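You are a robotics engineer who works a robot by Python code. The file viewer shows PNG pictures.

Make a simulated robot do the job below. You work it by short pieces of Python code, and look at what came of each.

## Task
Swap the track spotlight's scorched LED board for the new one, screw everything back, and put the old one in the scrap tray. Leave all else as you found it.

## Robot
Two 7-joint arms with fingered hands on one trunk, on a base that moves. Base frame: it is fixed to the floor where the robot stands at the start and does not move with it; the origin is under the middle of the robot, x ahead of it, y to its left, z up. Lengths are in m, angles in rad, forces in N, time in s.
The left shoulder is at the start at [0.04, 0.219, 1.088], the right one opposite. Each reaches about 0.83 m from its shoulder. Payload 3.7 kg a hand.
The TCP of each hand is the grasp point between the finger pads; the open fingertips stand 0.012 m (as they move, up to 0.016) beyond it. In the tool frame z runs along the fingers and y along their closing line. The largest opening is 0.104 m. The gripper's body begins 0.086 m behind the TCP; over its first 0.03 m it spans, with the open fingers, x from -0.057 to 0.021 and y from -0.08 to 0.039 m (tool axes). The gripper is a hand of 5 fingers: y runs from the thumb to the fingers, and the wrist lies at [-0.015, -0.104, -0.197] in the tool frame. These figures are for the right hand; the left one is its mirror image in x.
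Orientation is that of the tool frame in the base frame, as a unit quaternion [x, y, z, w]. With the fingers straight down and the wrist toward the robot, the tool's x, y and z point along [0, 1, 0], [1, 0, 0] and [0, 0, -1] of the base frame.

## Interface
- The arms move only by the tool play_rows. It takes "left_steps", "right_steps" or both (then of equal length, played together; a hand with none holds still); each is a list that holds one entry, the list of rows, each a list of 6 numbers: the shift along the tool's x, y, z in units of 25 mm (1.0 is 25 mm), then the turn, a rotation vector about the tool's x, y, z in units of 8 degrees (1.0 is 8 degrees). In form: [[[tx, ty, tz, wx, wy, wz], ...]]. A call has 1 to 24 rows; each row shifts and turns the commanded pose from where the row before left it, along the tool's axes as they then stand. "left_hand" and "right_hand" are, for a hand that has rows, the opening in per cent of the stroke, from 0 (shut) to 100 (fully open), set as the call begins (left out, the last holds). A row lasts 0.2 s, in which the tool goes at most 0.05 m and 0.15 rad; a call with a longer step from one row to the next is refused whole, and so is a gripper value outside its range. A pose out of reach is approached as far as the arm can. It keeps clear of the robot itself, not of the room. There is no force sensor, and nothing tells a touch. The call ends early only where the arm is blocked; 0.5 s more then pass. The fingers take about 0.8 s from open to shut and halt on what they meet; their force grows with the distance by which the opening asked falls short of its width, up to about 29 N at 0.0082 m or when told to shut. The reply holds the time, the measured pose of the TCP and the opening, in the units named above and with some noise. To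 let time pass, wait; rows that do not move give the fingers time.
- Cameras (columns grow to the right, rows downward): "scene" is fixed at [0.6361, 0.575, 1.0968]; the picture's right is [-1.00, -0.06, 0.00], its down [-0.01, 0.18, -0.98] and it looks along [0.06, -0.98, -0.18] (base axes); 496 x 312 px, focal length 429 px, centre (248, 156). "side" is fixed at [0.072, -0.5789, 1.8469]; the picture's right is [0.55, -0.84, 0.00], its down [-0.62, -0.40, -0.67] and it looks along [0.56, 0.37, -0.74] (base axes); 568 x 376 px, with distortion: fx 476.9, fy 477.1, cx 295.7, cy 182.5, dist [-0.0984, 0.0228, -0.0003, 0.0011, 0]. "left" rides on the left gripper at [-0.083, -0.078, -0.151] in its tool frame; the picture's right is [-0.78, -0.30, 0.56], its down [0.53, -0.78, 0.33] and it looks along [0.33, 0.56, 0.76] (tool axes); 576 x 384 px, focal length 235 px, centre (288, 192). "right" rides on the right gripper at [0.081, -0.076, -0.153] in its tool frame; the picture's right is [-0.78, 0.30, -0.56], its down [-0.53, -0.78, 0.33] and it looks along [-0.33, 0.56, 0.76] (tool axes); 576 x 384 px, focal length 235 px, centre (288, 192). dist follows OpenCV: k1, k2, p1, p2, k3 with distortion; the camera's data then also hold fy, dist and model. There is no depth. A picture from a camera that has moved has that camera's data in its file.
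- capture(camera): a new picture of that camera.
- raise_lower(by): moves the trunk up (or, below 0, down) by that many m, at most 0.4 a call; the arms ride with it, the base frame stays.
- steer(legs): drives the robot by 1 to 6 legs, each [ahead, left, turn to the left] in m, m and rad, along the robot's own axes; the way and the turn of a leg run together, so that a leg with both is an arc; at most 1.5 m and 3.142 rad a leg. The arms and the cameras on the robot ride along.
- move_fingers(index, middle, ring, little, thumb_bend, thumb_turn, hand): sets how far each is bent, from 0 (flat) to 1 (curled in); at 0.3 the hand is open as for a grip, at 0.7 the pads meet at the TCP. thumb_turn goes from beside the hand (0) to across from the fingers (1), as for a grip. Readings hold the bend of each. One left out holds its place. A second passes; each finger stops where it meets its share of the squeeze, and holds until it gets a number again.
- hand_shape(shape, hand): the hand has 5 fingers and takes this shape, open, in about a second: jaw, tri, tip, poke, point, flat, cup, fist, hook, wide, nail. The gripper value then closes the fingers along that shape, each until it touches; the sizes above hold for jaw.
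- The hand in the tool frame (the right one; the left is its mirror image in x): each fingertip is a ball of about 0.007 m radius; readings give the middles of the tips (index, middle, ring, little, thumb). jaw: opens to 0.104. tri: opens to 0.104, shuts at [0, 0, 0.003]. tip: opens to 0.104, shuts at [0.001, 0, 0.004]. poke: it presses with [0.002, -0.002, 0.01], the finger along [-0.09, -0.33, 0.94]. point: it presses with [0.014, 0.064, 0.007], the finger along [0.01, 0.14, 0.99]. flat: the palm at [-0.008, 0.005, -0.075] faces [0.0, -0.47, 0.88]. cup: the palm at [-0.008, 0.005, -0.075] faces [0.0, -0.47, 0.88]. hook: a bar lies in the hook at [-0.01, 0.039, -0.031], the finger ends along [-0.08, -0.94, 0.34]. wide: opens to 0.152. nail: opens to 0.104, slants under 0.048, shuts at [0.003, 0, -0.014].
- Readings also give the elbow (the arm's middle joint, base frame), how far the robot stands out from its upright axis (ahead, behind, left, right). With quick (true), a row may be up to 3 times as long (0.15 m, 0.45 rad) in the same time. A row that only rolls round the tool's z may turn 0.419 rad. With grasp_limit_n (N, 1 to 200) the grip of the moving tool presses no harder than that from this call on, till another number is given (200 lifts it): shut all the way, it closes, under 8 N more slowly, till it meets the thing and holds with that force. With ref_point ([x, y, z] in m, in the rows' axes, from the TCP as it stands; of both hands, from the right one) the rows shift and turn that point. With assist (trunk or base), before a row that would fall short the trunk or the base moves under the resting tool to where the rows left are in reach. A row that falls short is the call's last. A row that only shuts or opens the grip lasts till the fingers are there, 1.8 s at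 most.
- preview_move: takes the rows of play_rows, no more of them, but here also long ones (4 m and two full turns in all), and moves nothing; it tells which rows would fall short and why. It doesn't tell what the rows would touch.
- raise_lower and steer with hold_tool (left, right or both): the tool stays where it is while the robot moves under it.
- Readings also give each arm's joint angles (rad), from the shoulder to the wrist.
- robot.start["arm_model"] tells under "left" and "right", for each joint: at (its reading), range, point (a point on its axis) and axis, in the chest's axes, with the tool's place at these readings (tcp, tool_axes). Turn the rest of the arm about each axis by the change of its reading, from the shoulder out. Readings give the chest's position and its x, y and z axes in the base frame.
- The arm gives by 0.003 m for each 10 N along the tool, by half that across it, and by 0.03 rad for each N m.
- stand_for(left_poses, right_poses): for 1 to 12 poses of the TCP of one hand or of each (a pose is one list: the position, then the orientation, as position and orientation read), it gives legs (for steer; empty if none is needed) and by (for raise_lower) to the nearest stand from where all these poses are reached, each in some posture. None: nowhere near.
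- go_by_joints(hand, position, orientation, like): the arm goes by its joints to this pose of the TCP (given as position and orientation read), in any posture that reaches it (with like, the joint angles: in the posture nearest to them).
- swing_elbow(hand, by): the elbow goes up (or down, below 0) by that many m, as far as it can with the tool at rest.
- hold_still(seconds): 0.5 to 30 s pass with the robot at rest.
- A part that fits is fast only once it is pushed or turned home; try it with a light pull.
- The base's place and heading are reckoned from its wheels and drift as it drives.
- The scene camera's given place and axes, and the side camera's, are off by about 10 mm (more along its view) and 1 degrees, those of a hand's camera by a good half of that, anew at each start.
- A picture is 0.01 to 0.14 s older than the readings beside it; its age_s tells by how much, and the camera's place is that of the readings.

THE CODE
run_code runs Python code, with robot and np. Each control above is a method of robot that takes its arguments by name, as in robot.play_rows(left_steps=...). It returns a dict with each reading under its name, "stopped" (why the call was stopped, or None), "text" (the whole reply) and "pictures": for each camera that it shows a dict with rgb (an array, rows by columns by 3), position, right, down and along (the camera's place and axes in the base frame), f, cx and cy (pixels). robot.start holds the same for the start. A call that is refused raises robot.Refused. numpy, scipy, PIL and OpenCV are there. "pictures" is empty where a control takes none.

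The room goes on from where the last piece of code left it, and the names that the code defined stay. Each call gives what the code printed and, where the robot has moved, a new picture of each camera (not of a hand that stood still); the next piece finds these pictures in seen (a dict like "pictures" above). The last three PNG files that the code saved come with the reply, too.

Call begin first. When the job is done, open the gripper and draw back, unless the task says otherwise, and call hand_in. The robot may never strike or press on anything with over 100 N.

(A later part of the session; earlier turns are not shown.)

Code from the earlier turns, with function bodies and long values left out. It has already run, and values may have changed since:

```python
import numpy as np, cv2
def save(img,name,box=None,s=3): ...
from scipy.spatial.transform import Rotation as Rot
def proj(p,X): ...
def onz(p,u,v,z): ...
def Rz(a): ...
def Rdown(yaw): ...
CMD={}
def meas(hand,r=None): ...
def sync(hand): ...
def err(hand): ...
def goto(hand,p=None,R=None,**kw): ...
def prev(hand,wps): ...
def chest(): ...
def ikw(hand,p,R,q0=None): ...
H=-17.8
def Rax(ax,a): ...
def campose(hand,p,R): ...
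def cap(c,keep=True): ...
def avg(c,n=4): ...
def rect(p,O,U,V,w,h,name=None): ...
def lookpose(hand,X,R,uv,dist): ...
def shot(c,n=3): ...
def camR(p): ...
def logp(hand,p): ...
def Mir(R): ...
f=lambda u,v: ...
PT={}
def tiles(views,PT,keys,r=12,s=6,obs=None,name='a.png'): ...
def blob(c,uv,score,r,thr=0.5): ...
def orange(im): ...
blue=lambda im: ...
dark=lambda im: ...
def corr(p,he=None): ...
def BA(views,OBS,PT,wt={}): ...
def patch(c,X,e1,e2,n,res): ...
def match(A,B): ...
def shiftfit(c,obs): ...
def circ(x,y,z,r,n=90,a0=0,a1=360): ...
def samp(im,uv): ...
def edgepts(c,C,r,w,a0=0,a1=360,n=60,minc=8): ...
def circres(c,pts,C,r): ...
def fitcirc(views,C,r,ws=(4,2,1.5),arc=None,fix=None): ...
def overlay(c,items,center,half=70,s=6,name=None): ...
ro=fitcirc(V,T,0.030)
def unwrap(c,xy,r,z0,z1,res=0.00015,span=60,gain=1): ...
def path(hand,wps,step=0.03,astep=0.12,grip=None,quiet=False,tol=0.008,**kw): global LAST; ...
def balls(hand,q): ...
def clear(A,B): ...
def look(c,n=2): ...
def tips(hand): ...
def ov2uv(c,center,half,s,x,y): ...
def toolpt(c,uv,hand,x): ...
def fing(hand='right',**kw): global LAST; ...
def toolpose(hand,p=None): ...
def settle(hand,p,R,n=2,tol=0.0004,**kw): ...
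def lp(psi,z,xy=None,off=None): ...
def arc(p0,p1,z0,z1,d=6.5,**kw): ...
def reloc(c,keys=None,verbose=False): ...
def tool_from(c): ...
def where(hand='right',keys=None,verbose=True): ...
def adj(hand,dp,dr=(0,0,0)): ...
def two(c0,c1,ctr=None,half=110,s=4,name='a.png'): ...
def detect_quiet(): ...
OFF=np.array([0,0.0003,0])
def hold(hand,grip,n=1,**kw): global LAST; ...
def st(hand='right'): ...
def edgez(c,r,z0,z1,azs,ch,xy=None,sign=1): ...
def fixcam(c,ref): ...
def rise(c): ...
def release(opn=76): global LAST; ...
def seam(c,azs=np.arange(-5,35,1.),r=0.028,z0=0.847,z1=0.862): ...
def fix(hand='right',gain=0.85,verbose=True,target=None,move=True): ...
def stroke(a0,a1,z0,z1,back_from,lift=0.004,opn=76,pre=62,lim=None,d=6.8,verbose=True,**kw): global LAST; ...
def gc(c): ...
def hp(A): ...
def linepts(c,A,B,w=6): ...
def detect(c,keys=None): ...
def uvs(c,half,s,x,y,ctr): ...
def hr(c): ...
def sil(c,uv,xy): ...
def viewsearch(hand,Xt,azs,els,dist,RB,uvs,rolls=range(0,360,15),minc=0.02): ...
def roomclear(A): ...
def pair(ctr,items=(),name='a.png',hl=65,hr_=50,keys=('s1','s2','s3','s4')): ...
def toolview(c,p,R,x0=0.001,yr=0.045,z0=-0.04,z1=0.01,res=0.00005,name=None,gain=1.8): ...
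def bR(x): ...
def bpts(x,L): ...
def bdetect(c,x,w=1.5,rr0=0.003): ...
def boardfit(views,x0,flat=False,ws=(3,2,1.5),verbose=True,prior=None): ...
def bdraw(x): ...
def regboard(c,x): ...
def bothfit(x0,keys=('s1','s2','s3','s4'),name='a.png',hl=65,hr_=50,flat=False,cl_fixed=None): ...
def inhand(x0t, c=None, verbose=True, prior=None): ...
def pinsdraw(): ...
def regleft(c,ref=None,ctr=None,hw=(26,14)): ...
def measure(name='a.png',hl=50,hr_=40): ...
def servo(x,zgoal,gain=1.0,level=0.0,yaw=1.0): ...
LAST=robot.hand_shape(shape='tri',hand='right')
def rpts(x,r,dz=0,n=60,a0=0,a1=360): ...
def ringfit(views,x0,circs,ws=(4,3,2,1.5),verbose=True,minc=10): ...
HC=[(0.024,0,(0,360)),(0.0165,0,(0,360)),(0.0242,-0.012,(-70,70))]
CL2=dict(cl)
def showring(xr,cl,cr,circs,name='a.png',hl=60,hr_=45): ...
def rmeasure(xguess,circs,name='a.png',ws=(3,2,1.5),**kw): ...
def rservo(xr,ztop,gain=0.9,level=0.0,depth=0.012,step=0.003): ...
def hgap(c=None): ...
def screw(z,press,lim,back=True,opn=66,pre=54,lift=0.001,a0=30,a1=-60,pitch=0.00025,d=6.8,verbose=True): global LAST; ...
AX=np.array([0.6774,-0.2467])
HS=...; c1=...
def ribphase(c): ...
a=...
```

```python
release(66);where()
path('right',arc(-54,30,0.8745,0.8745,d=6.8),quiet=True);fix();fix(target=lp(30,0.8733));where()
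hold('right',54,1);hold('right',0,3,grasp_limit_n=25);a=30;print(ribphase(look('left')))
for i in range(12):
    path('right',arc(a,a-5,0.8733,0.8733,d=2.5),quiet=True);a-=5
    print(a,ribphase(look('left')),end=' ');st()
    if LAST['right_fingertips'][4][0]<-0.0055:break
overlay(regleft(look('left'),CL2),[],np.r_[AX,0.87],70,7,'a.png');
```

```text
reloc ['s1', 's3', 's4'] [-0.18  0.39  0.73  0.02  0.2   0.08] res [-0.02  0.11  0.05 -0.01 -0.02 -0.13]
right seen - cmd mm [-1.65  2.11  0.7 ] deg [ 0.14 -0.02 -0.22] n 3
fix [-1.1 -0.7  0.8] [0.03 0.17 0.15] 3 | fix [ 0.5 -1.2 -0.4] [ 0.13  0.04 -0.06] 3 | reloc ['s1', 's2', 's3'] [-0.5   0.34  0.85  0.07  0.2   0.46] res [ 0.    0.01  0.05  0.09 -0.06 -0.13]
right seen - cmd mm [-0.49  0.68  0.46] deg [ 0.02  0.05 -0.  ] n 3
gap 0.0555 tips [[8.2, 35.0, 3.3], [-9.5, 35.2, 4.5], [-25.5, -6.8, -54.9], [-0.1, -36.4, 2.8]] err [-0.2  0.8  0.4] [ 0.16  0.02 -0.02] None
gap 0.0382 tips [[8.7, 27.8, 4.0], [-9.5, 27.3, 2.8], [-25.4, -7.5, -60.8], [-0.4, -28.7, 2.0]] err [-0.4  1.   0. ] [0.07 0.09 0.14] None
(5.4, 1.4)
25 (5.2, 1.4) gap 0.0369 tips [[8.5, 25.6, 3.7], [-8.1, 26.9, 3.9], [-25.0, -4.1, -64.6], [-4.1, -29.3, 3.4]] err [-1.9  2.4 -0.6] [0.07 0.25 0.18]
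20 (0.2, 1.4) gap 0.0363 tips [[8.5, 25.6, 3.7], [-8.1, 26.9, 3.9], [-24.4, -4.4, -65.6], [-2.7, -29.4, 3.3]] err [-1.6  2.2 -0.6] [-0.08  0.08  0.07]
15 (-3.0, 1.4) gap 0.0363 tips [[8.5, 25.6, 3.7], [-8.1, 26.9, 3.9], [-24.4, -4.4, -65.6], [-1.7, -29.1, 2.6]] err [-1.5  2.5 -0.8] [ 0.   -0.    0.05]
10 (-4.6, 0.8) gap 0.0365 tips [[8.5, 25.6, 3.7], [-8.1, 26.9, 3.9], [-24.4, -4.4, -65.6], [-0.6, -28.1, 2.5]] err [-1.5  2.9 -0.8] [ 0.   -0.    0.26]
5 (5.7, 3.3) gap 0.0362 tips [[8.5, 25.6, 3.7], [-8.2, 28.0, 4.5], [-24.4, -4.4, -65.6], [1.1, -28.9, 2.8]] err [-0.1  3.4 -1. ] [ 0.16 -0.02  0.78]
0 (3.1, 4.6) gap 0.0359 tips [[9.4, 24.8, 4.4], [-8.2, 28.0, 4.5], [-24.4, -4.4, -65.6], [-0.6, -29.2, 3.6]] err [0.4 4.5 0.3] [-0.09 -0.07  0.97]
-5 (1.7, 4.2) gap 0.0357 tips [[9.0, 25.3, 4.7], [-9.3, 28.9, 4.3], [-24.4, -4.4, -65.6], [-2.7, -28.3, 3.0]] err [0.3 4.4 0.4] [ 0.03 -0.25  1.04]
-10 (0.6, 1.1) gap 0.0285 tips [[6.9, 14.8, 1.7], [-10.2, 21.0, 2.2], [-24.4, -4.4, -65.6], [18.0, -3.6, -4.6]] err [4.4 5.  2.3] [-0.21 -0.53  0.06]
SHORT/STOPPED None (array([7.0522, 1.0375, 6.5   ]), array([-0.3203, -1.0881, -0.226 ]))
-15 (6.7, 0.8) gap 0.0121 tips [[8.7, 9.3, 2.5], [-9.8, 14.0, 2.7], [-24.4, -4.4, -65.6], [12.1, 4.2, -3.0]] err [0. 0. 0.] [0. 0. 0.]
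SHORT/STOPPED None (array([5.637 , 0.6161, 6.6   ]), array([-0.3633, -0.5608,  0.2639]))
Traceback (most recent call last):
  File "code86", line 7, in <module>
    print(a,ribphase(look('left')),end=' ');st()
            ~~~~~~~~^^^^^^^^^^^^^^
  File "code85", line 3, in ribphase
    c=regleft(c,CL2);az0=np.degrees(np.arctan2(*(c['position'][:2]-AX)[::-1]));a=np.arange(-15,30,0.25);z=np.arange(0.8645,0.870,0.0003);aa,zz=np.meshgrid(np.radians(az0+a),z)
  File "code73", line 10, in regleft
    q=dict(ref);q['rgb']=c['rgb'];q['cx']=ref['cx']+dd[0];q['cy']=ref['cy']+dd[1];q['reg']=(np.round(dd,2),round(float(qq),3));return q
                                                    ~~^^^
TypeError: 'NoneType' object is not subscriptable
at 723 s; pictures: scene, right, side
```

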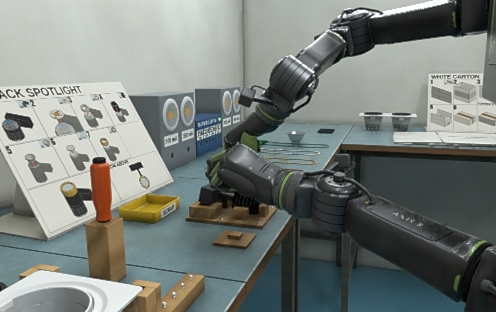

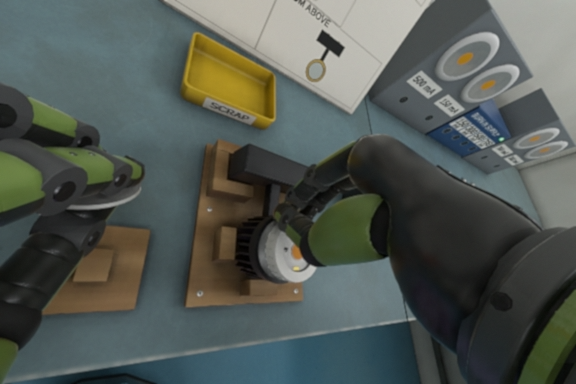

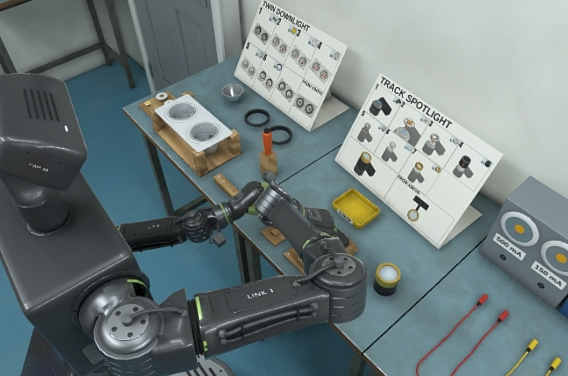

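```python
print(st('right'))
print(st('left'))
from PIL import Image
for cam in ['left','scene','side','right']:
    p=robot.capture(camera=cam)['pictures'][cam]
    globals()['P_'+cam]=p
Image.fromarray(P_left['rgb']).resize((1152,768),Image.LANCZOS).save('a_left.png')
Image.fromarray(P_scene['rgb'][100:260,130:370]).resize((1200,800),Image.LANCZOS).save('a_scene.png')
Image.fromarray(P_right['rgb']).resize((1152,768),Image.LANCZOS).save('a_right.png')
```

```text
gap 0.0087 tips [[7.9, 9.7, 2.8], [-10.9, 16.0, 5.1], [-24.4, -4.4, -65.6], [12.8, 5.0, -4.3]] err [0. 0. 0.] [0. 0. 0.]
None
gap 0.0 tips [[-7.7, 4.9, 4.1], [9.2, 6.5, 2.6], [25.1, -4.5, -65.2], [1.5, -5.9, 1.6]] err [0.5 0.5 0.2] [-0.23  0.16 -0.06]
None
at 723 s; pictures: a_left.png, a_scene.png, a_right.png
```

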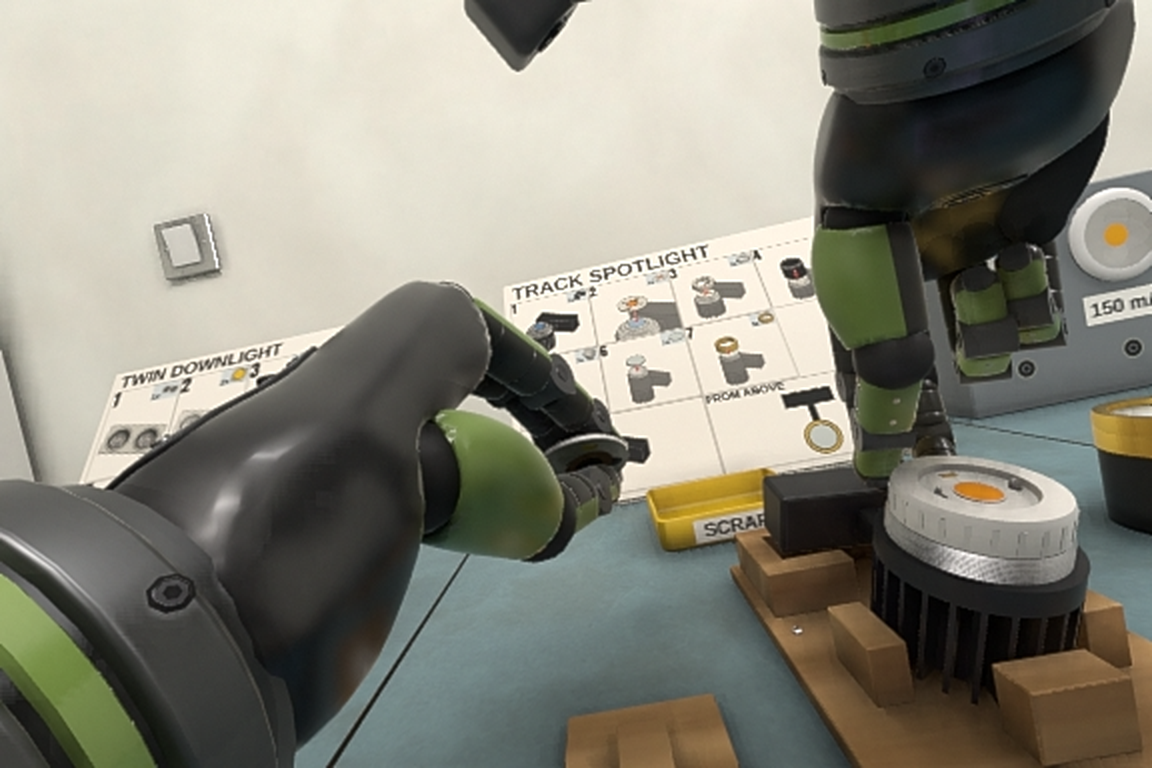

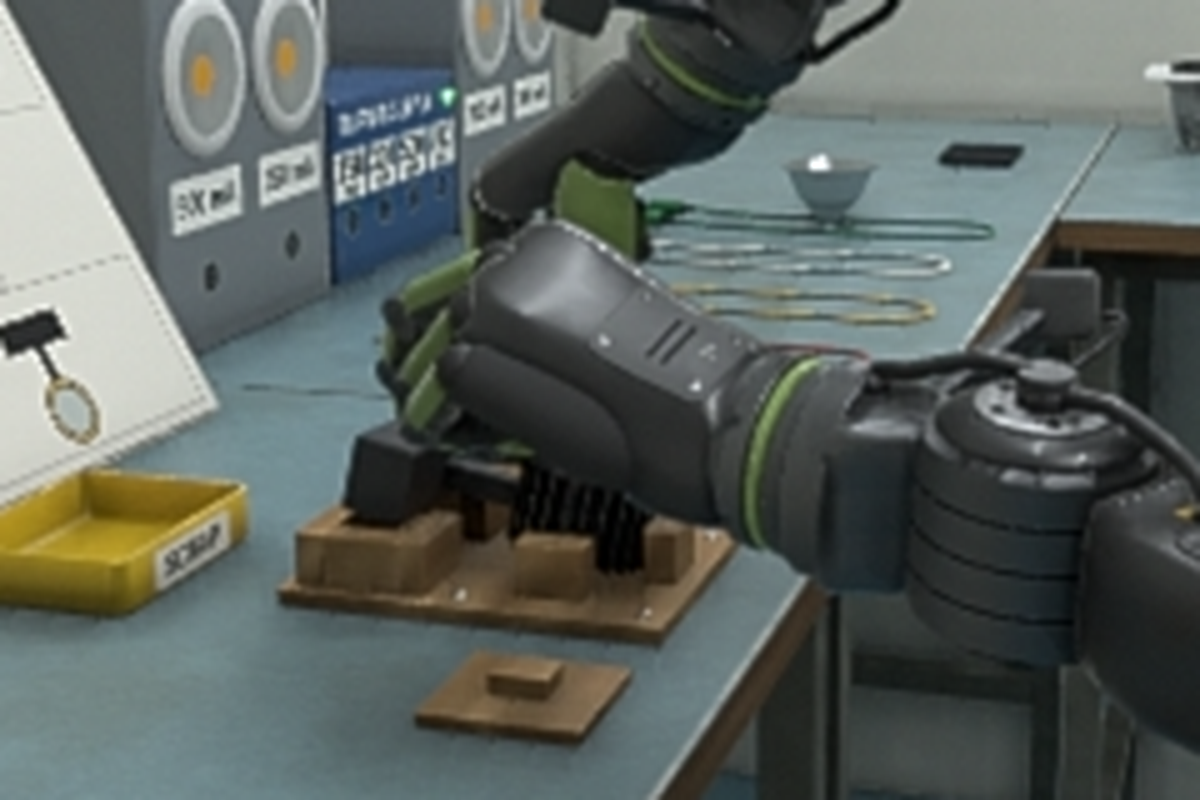

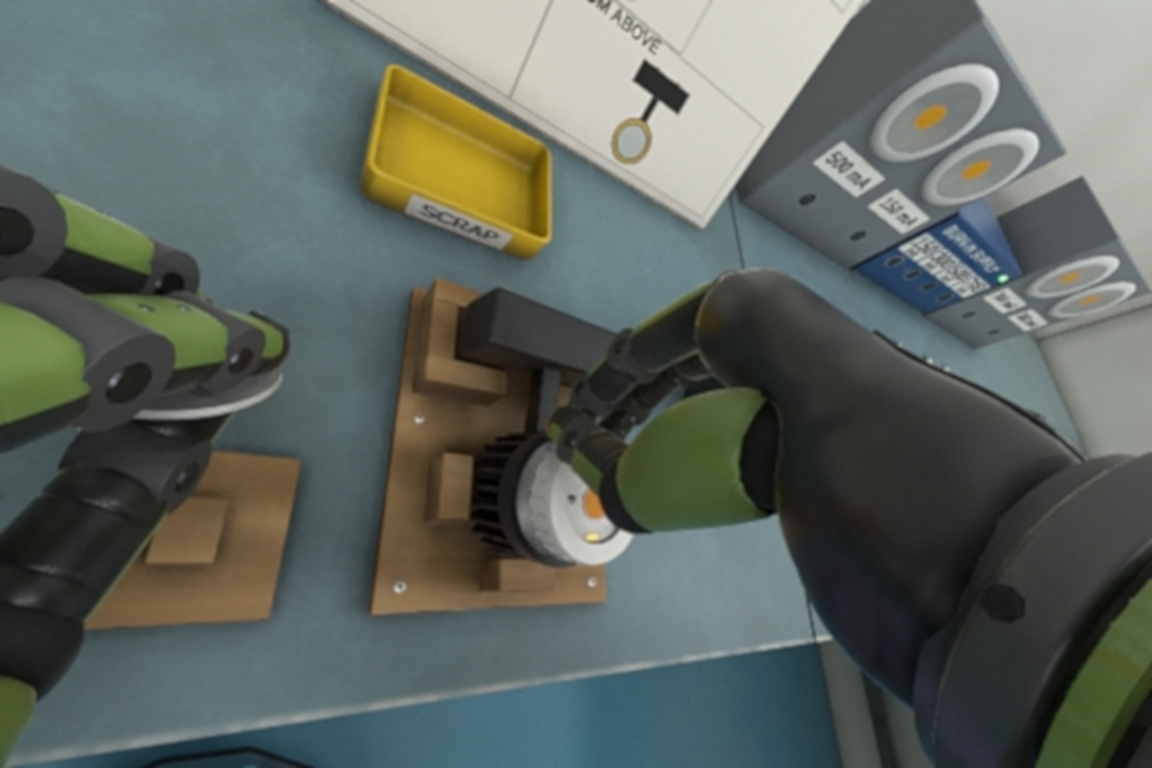

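```python
print(HC, ro, PT, OFF, AX)
p,R=meas('right');print(p,Rot.from_matrix(R@Rdown(H).T).as_rotvec(degrees=True))
ft=np.array(LAST['right_fingertips']);print(np.round(p+ft@R.T,4))
cl=look('left',3);cr=look('right',3)
save(cl,'a.png',(330,150,576,384),5);save(cr,'b.png',(170,120,370,320),6)
```

```text
[(0.024, 0, (0, 360)), (0.0165, 0, (0, 360)), (0.0242, -0.012, (-70, 70))] [ 0.676  -0.2458  0.9158  0.0286] {'s1': array([ 0.6497, -0.1874,  0.8097]), 's2': array([ 0.6243, -0.2838,  0.8094]), 's3': array([ 0.7216, -0.2064,  0.8103]), 'led': array([ 0.6792, -0.1238,  0.817 ]), 'h1': array([ 0.6925, -0.1145,  0.8167]), 'h2': array([ 0.6781, -0.1348,  0.8164]), 'p0': array([ 1.0995, -0.1976,  0.9978]), 'p1': array([ 1.0735, -0.2903,  0.9976]), 'p2': array([ 1.0413, -0.3867,  0.9974]), 'p3': array([ 1.0107, -0.479 ,  0.9955]), 'p4': array([ 1.0631, -0.1866,  0.9299]), 'p5': array([ 1.0344, -0.2775,  0.9272]), 'p6': array([ 1.0023, -0.3735,  0.927 ]), 'p7': array([ 1.0083, -0.2152,  0.8524]), 'p8': array([ 0.9467, -0.4062,  0.8513]), 'p9': array([ 0.9852, -0.346 ,  0.8826]), 's4': array([ 0.6961, -0.3028,  0.81  ])} [0.     0.0003 0.    ] [ 0.6774 -0.2467]
[ 0.6828 -0.2459  0.8799] [ -0.2617  -0.6184 -19.7359]
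[[ 0.6953 -0.2456  0.8772]
 [ 0.6889 -0.2643  0.875 ]
 [ 0.6638 -0.2622  0.9454]
 [ 0.6554 -0.2717  0.951 ]
 [ 0.6945 -0.2388  0.8843]]
at 723 s; pictures: a.png, b.png
```

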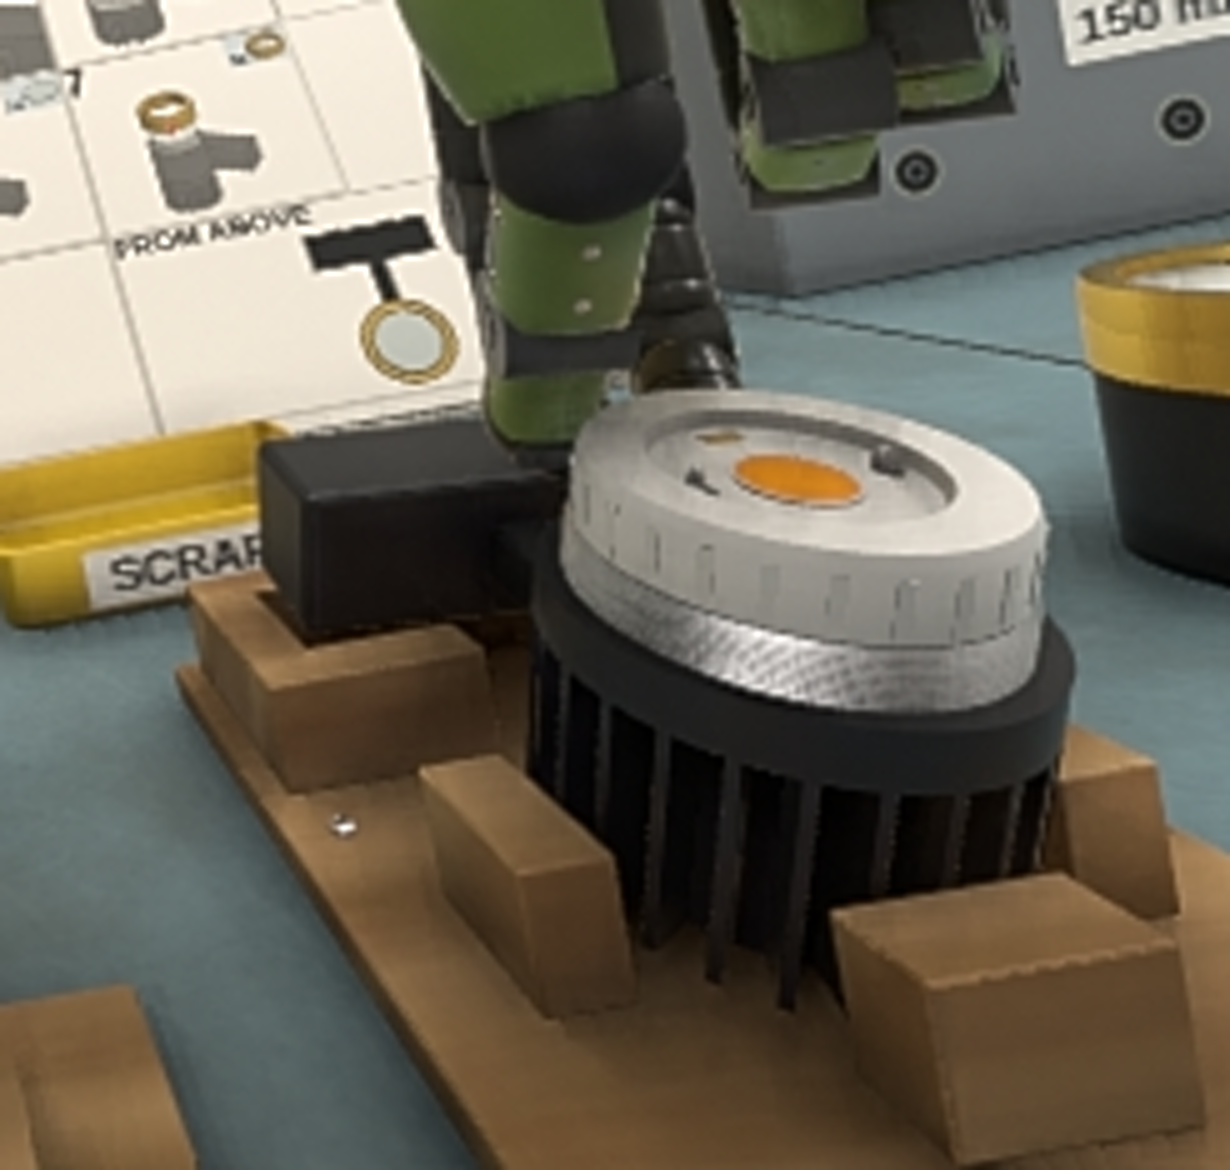

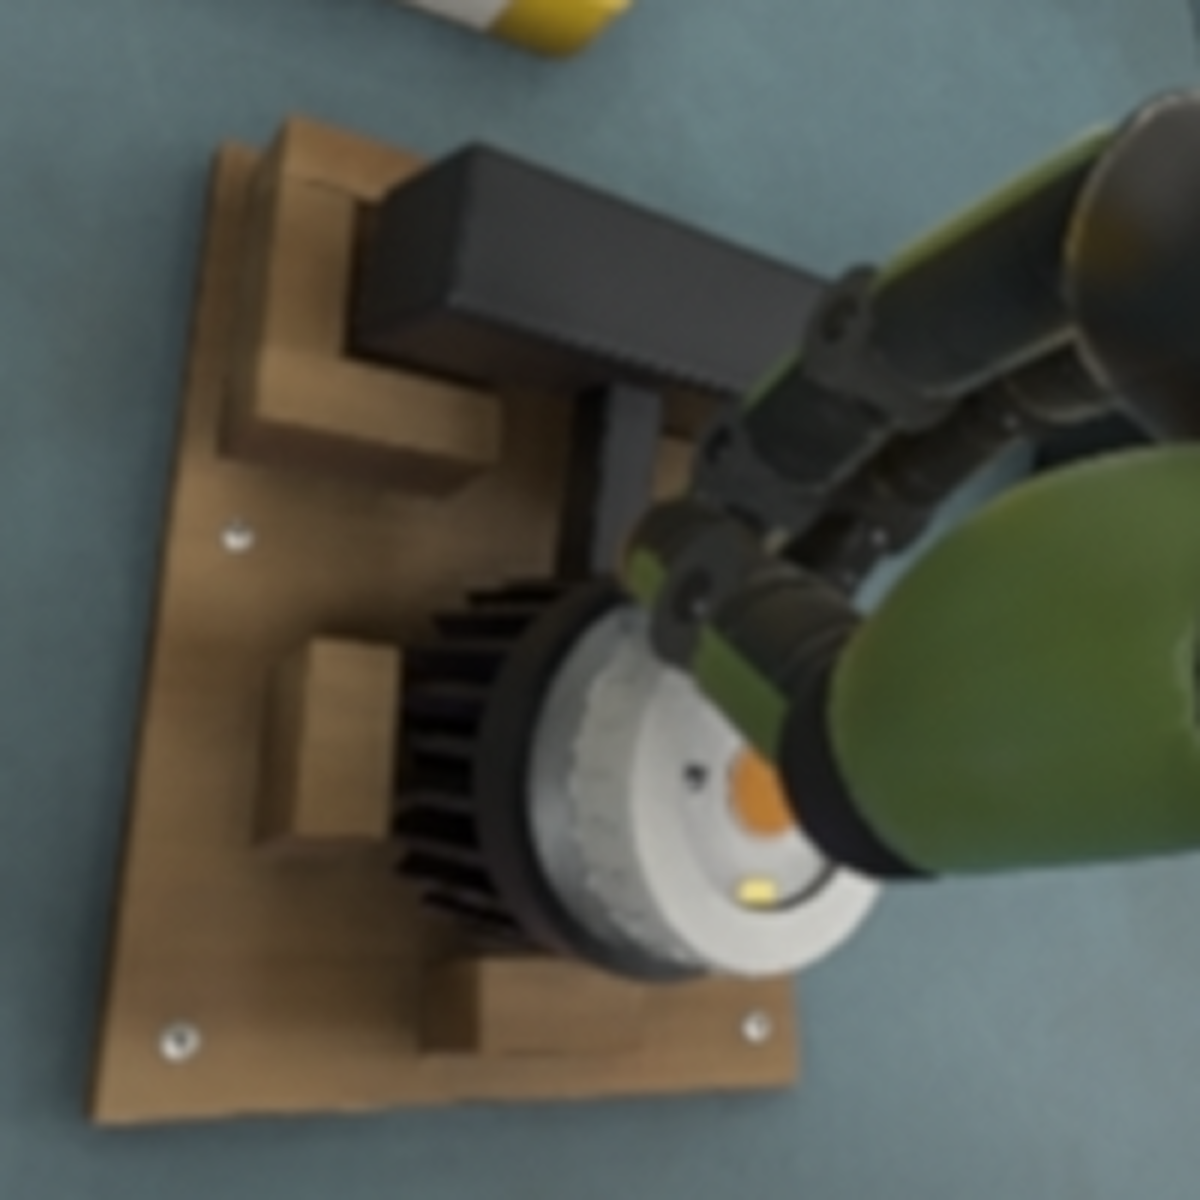

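```python
hd=np.array([np.cos(np.radians(H)),np.sin(np.radians(H)),0]);print(H)
p,R=CMD['right']
c0=look('left',1)
goto('right',p+hd*0.007,R,step=0.0025);st()
c1=look('left',1)
goto('right',p+hd*0.016,R,step=0.0025);st()
c2=look('left',2)
save(np.hstack([c1['rgb'][170:384,350:576],c2['rgb'][170:384,350:576]]),'a.png',s=3)
```

```text
-17.8
right at [ 0.6851 -0.2504  0.8766] err mm [-4.4 -2.4 -3.3] deg [-0.1   0.46 -0.26] gap 0.0066
gap 0.0066 tips [[8.2, 10.2, 3.8], [-12.3, 10.6, 3.7], [-24.4, -4.4, -65.6], [13.0, 4.6, -3.2]] err [-4.4 -2.4 -3.3] [-0.1   0.46 -0.26]
SHORT/STOPPED None (array([-8.8341, -4.4089, -6.4   ]), array([-0.2465,  1.281 , -0.4147]))
gap 0.0054 tips [[8.8, 10.4, 3.2], [-13.6, 5.0, 0.7], [-24.4, -4.4, -65.6], [12.0, 4.8, -3.2]] err [0. 0. 0.] [0. 0. 0.]
at 725 s; pictures: scene, right, side, a.png
```

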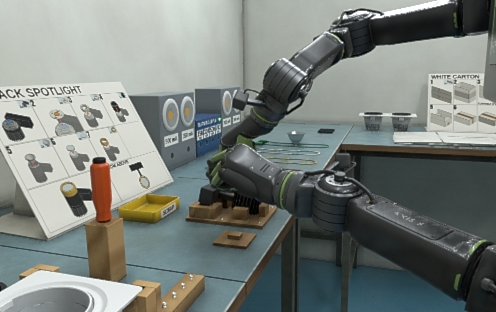

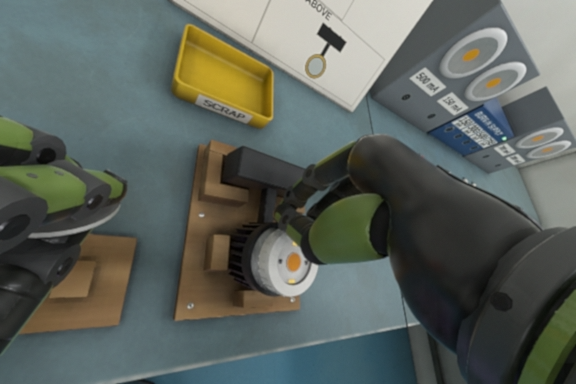

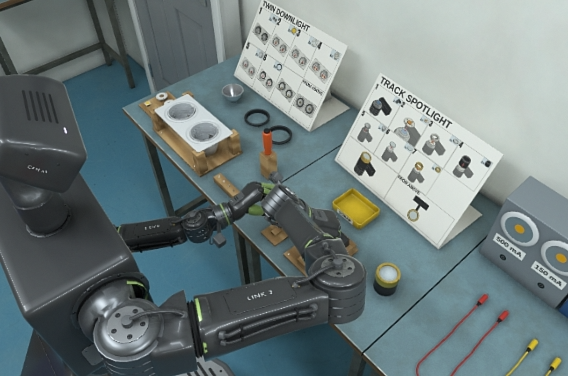

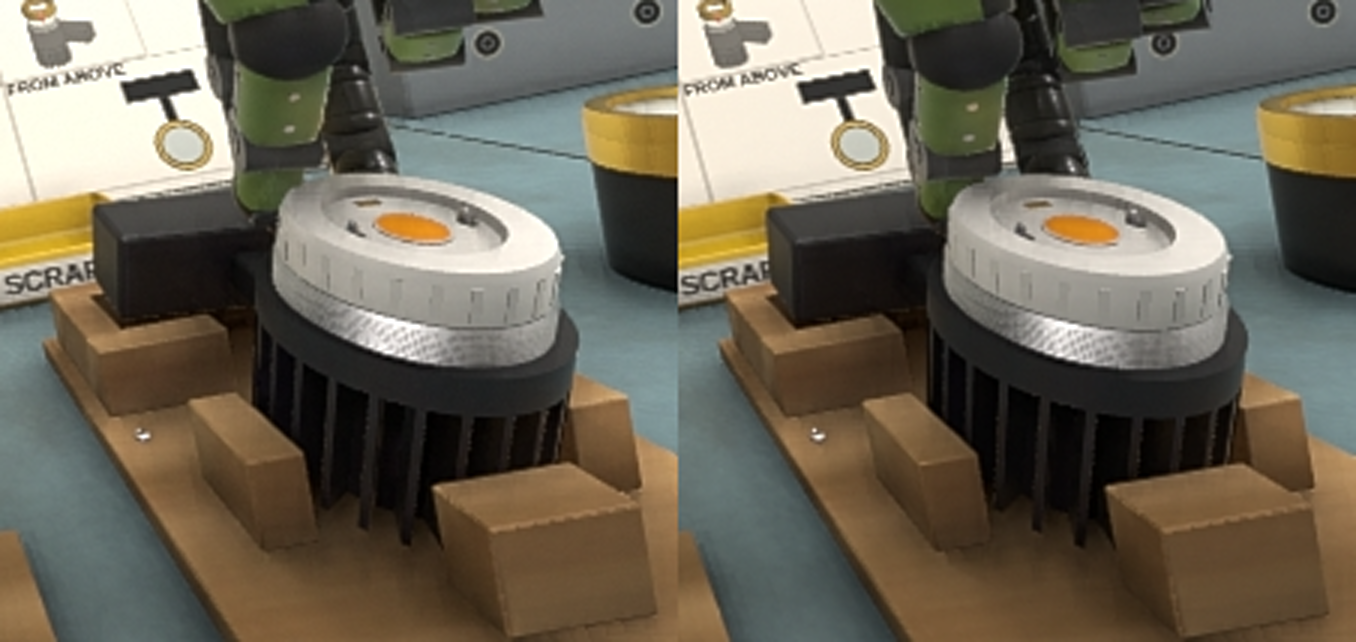

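```python
p,R=CMD['right'];print(p)
goto('right',p+np.array([0,0,0.012])+hd*0.003,R,step=0.004,tol=0.02);st()
c1=look('left',1)
goto('right',p+np.array([0,0,0.045])+hd*0.006,R,step=0.008,tol=0.02);st()
c2=look('left',2)
sync('right')
save(np.hstack([c1['rgb'][170:384,350:576],c2['rgb'][170:384,350:576]]),'a.png',s=3)
cr=look('right',2);save(cr,'b.png',(170,120,370,320),5)
```

```text
[ 0.6892 -0.2552  0.8735]
right at [ 0.6874 -0.254   0.8794] err mm [-4.7  2.1 -6.1] deg [ 0.36  0.56 -0.11] gap 0.0034
gap 0.0034 tips [[7.9, 10.4, 4.1], [-8.6, 0.4, -0.4], [-25.1, -5.2, -65.5], [9.8, 3.6, -2.8]] err [-4.7  2.1 -6.1] [ 0.36  0.56 -0.11]
right at [ 0.6911 -0.2525  0.9108] err mm [-3.8  4.5 -7.7] deg [0.62 0.56 0.25] gap 0.0
gap 0.0 tips [[9.2, 6.8, 5.0], [-9.7, -2.2, 0.6], [-25.5, -7.7, -58.5], [1.3, 0.6, 1.6]] err [-3.8  4.5 -7.7] [0.62 0.56 0.25]
at 728 s; pictures: scene, right, side, a.png, b.png
```

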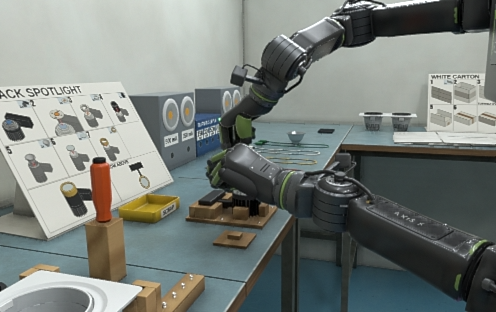

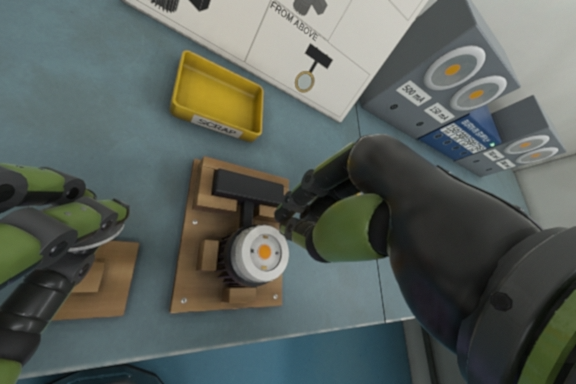

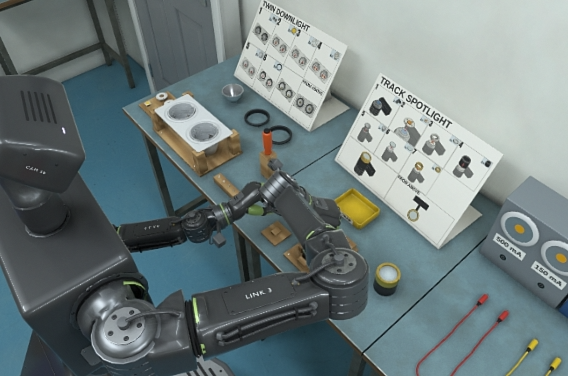

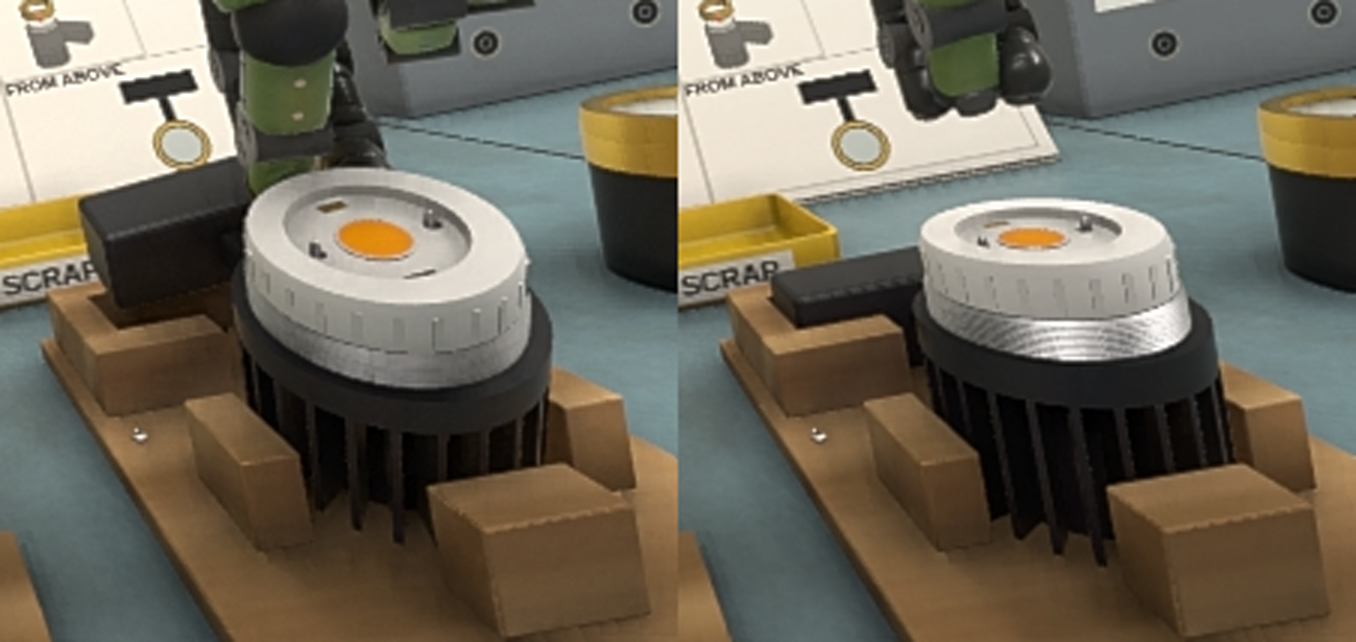

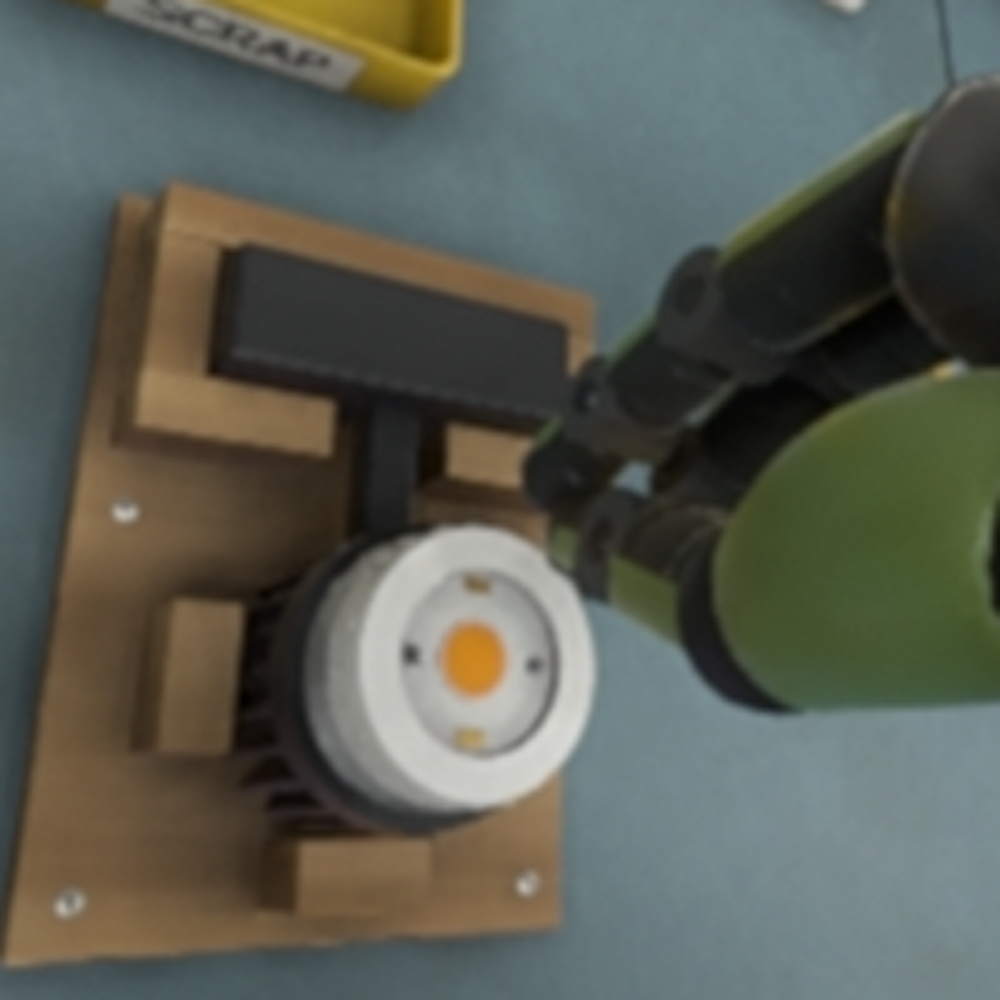

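```python
release(70);st()
goto('right',*lp(0,0.93))
fix();fix()
cr=reloc(look('right',3),verbose=True);cl=reloc(look('left',3),verbose=True)
xr=ringfit([cl,cr],np.r_[AX,0.8744,0,0],HC)
cl2=regleft(cl,CL2);print(cl2['reg']);print(hgap(cl))
showring(xr,cl,cr,HC,'a.png')
save(overlay(cl,[],np.r_[AX,0.865],55,10),'b.png',s=1)
```

```text
gap 0.0699 tips [[9.1, 43.2, 3.4], [-10.0, 43.3, 4.3], [-25.4, -6.8, -55.1], [-0.4, -43.8, 3.2]] err [ 0.1 -0.2 -0.2] [0. 0. 0.]
right at [ 0.6754 -0.2458  0.932 ] err mm [-1.7  0.8  2. ] deg [ 0.07 -0.09 -0.02] gap 0.0699
fix [-1.5  0.7  1.7] [ 0.07 -0.13  0.01] 3 | fix [-0.1 -0.7 -1.2] [ 0.1  -0.09 -0.17] 3 | reloc ['s1', 's2', 's3'] [-0.28 -0.06 -0.39  0.13  0.37  0.45] res [ 0.09  0.09 -0.05 -0.05 -0.07 -0.01]
reloc ['s3'] [ 0.13  0.06  0.12 -0.02 -0.15  0.11] res [-0.01 -0.01]
ring [ 0.6764 -0.2465  0.8742] off [-1.04  0.25] tilt [0.2 0.2] mad 0.15 330
(array([1.15, 0.46]), 0.978)
{'top': np.float64(874.13), 'bot': np.float64(861.74), 'd': np.float64(21.78), 'd2': np.float64(9.39)}
at 732 s; pictures: scene, right, side, a.png, b.png
```

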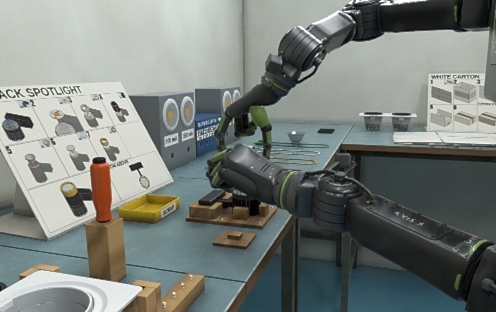

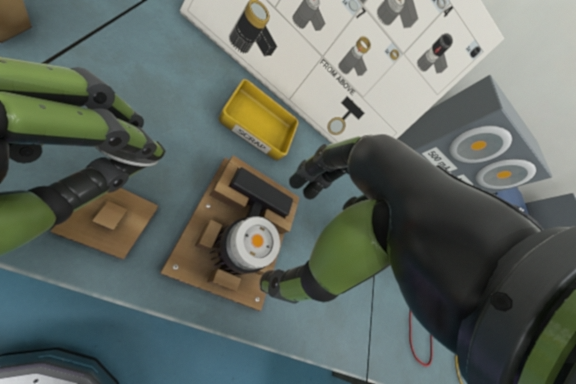

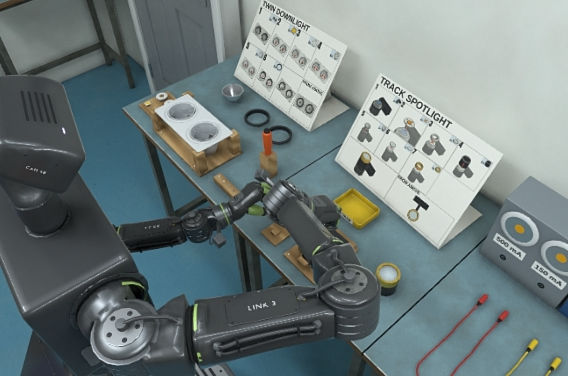

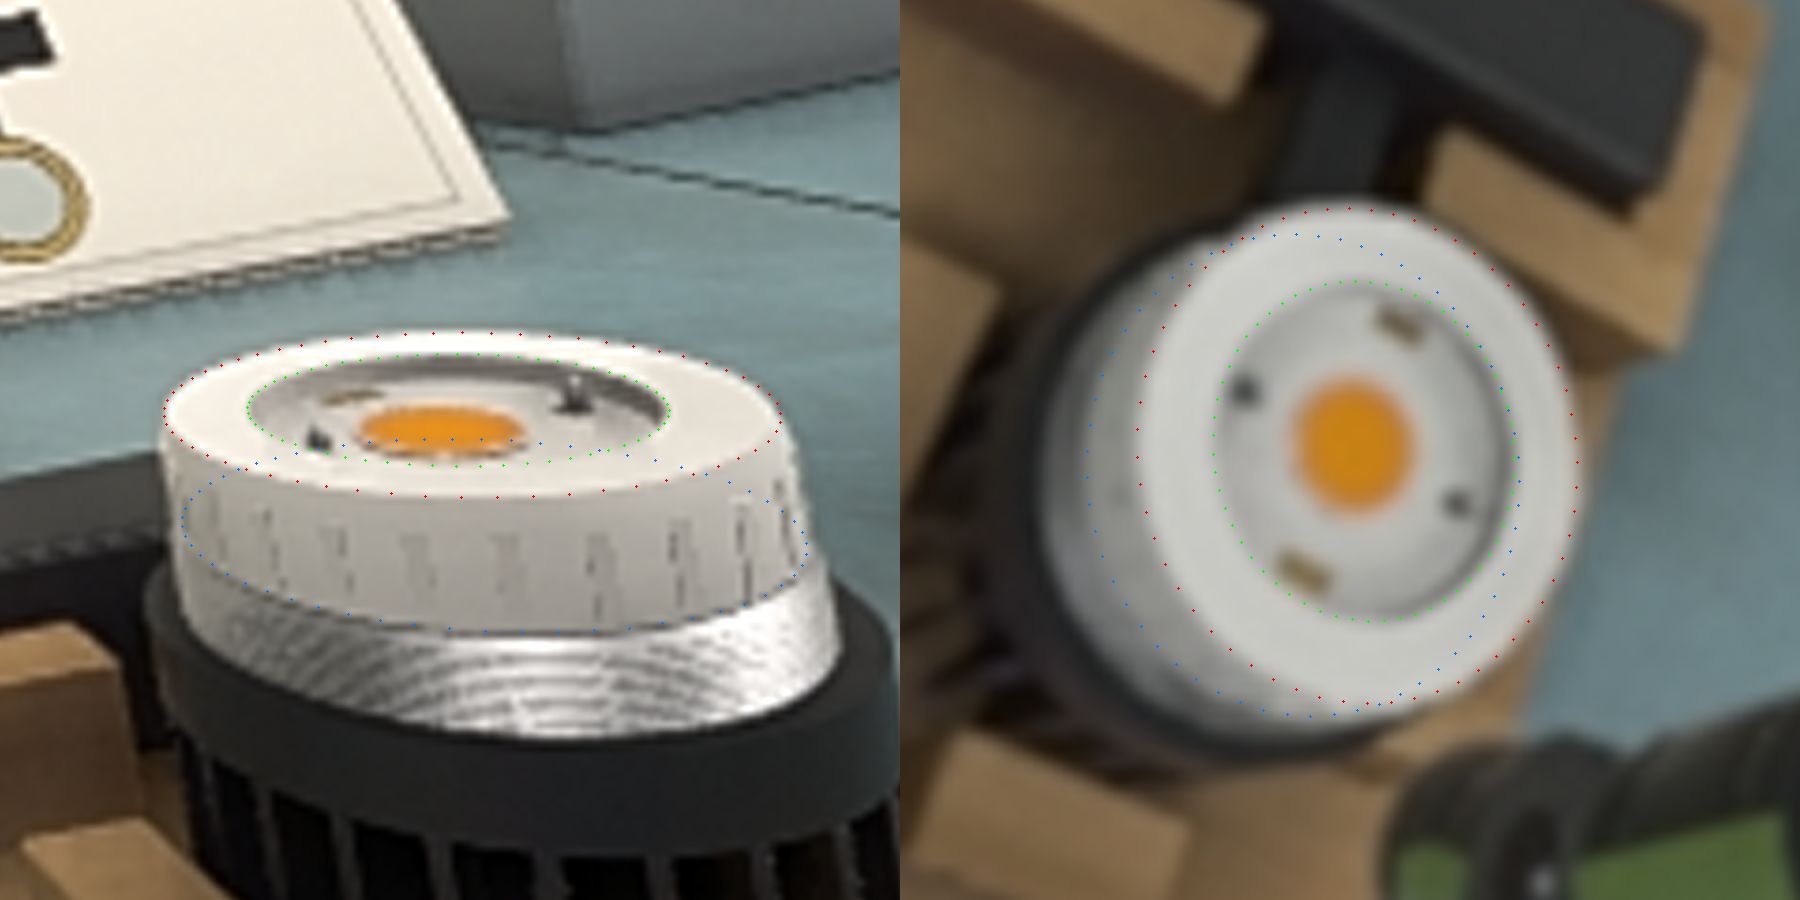

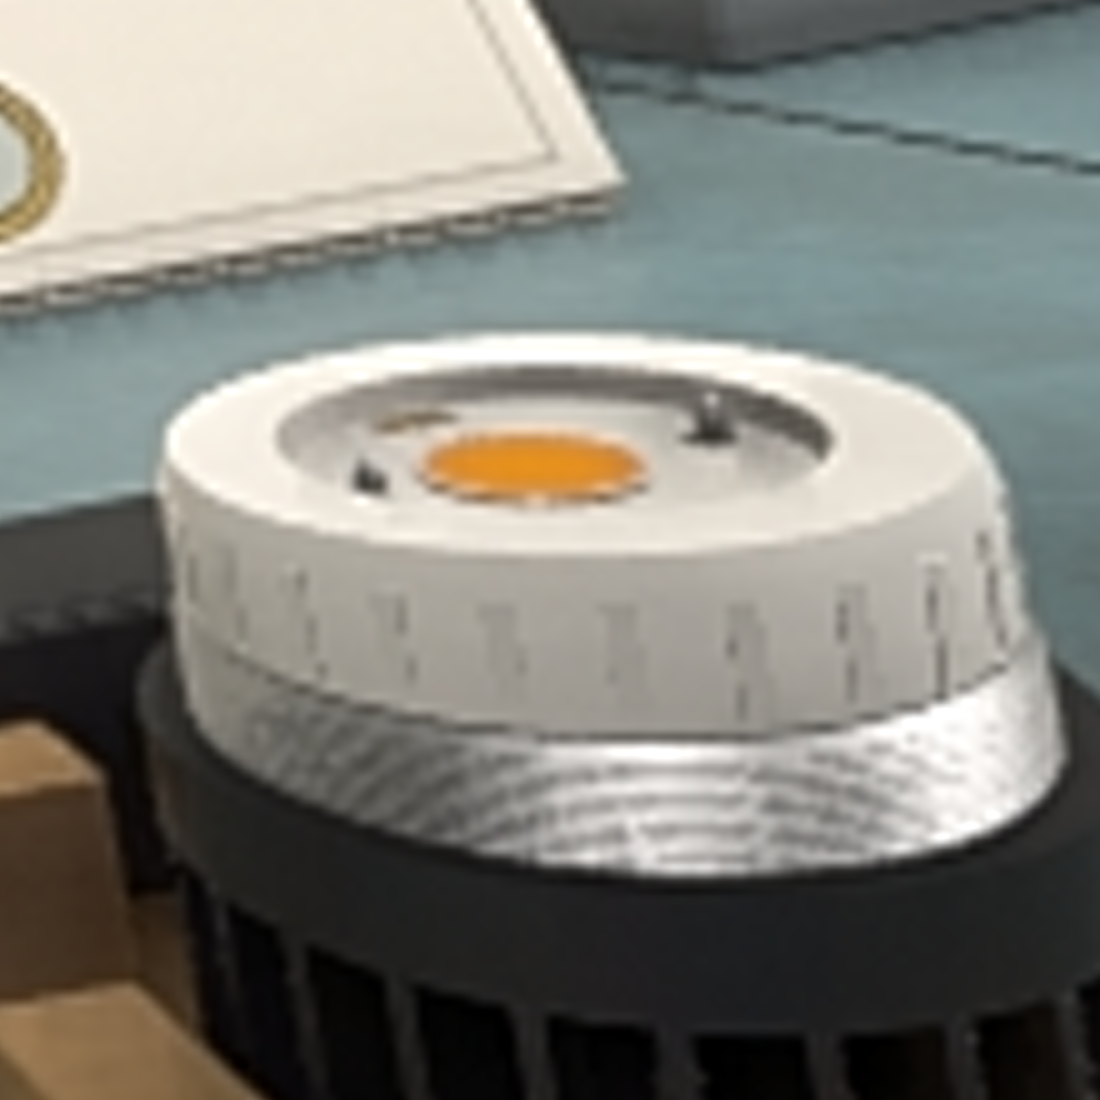

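```python
AX=np.array([0.6765,-0.2465]);CL2=cl
g=globals()
print({k:v for k,v in g.items() if isinstance(v,(int,float,np.floating)) and not k.startswith('_')})
print(ribphase(cl))
```

```text
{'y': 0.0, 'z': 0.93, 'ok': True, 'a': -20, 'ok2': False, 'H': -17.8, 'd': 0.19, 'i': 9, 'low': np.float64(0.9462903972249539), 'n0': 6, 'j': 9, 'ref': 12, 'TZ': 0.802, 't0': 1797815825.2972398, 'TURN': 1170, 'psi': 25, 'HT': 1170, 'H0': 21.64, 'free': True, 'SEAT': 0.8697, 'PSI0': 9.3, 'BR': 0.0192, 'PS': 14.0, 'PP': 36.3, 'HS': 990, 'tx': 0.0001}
(5.8, 1.5)
at 732 s; pictures: none, as the robot has not moved
```

```python
goto('right',*lp(20,0.895),grip=66);fix(target=lp(20,0.895));
goto('right',*lp(20,0.875),step=0.01);fix(move=False);goto('right',*lp(20,0.869),grip=54)
hold('right',0,2,grasp_limit_n=12)
ims=[look('left',2)];print(ribphase(ims[0]))
for a in (16.5,13,9.5,6):
    ok=goto('right',*lp(a,0.869),quiet=True);st()
    c=look('left',2);ims.append(c);print(a,ribphase(c),regleft(c,CL2)['reg'])
    e=err('right');tx=LAST['right_fingertips'][4][0]
    if not ok or abs(e[1][2])>0.7 or np.linalg.norm(e[0][:2])>3 or abs(tx)>0.004:break
two(ims[0],ims[-1],ctr=np.r_[AX,0.865],half=60,s=7)
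```

```text
right at [ 0.6768 -0.2466  0.8952] err mm [ 0.6 -0.1  0.2] deg [ 0.09 -0.24 -0.09] gap 0.0678
fix [ 0.9 -0.8 -0.1] [ 0.08 -0.25 -0.08] 3 | right at [ 0.6758 -0.2447  0.8738] err mm [-0.4  1.8 -1.2] deg [ 0.17 -0.16  0.07] gap 0.0678
fix [-0.3  0.5 -0.8] [ 0.1  -0.18  0.02] 3 | right at [ 0.676  -0.246   0.8684] err mm [-0.2  0.5 -0.6] deg [0.07 0.41 0.07] gap 0.0563
gap 0.0411 tips [[8.5, 25.5, 3.5], [-7.3, 25.8, 4.2], [-24.6, -7.1, -61.8], [-0.1, -30.9, 2.8]] err [-0.1  0.6 -0.6] [0.07 0.41 0.07] None
(6.1, 1.4)
gap 0.0408 tips [[8.5, 25.5, 3.5], [-7.3, 25.8, 4.2], [-25.0, -5.7, -65.6], [-0.7, -30.5, 3.0]] err [0.8 0.4 0.3] [ 0.32 -0.    0.33]
16.5 (6.6, 1.2) (array([-0.53,  0.15]), 0.975)
gap 0.0401 tips [[8.5, 25.5, 3.5], [-7.7, 26.7, 3.9], [-24.9, -4.7, -65.8], [-2.0, -30.6, 3.3]] err [0.9 0.6 0.2] [-0.16  0.01  0.5 ]
13 (7.1, 1.1) (array([-0.52,  0.13]), 0.969)
gap 0.0398 tips [[8.5, 25.5, 3.5], [-7.7, 26.7, 3.9], [-25.2, -3.9, -64.9], [-3.2, -30.1, 3.5]] err [ 1.5  1.8 -1.5] [0.17 0.15 0.92]
9.5 (6.5, 0.8) (array([-1.09,  0.38]), 0.971)
at 739 s; pictures: scene, right, side, a.png
```

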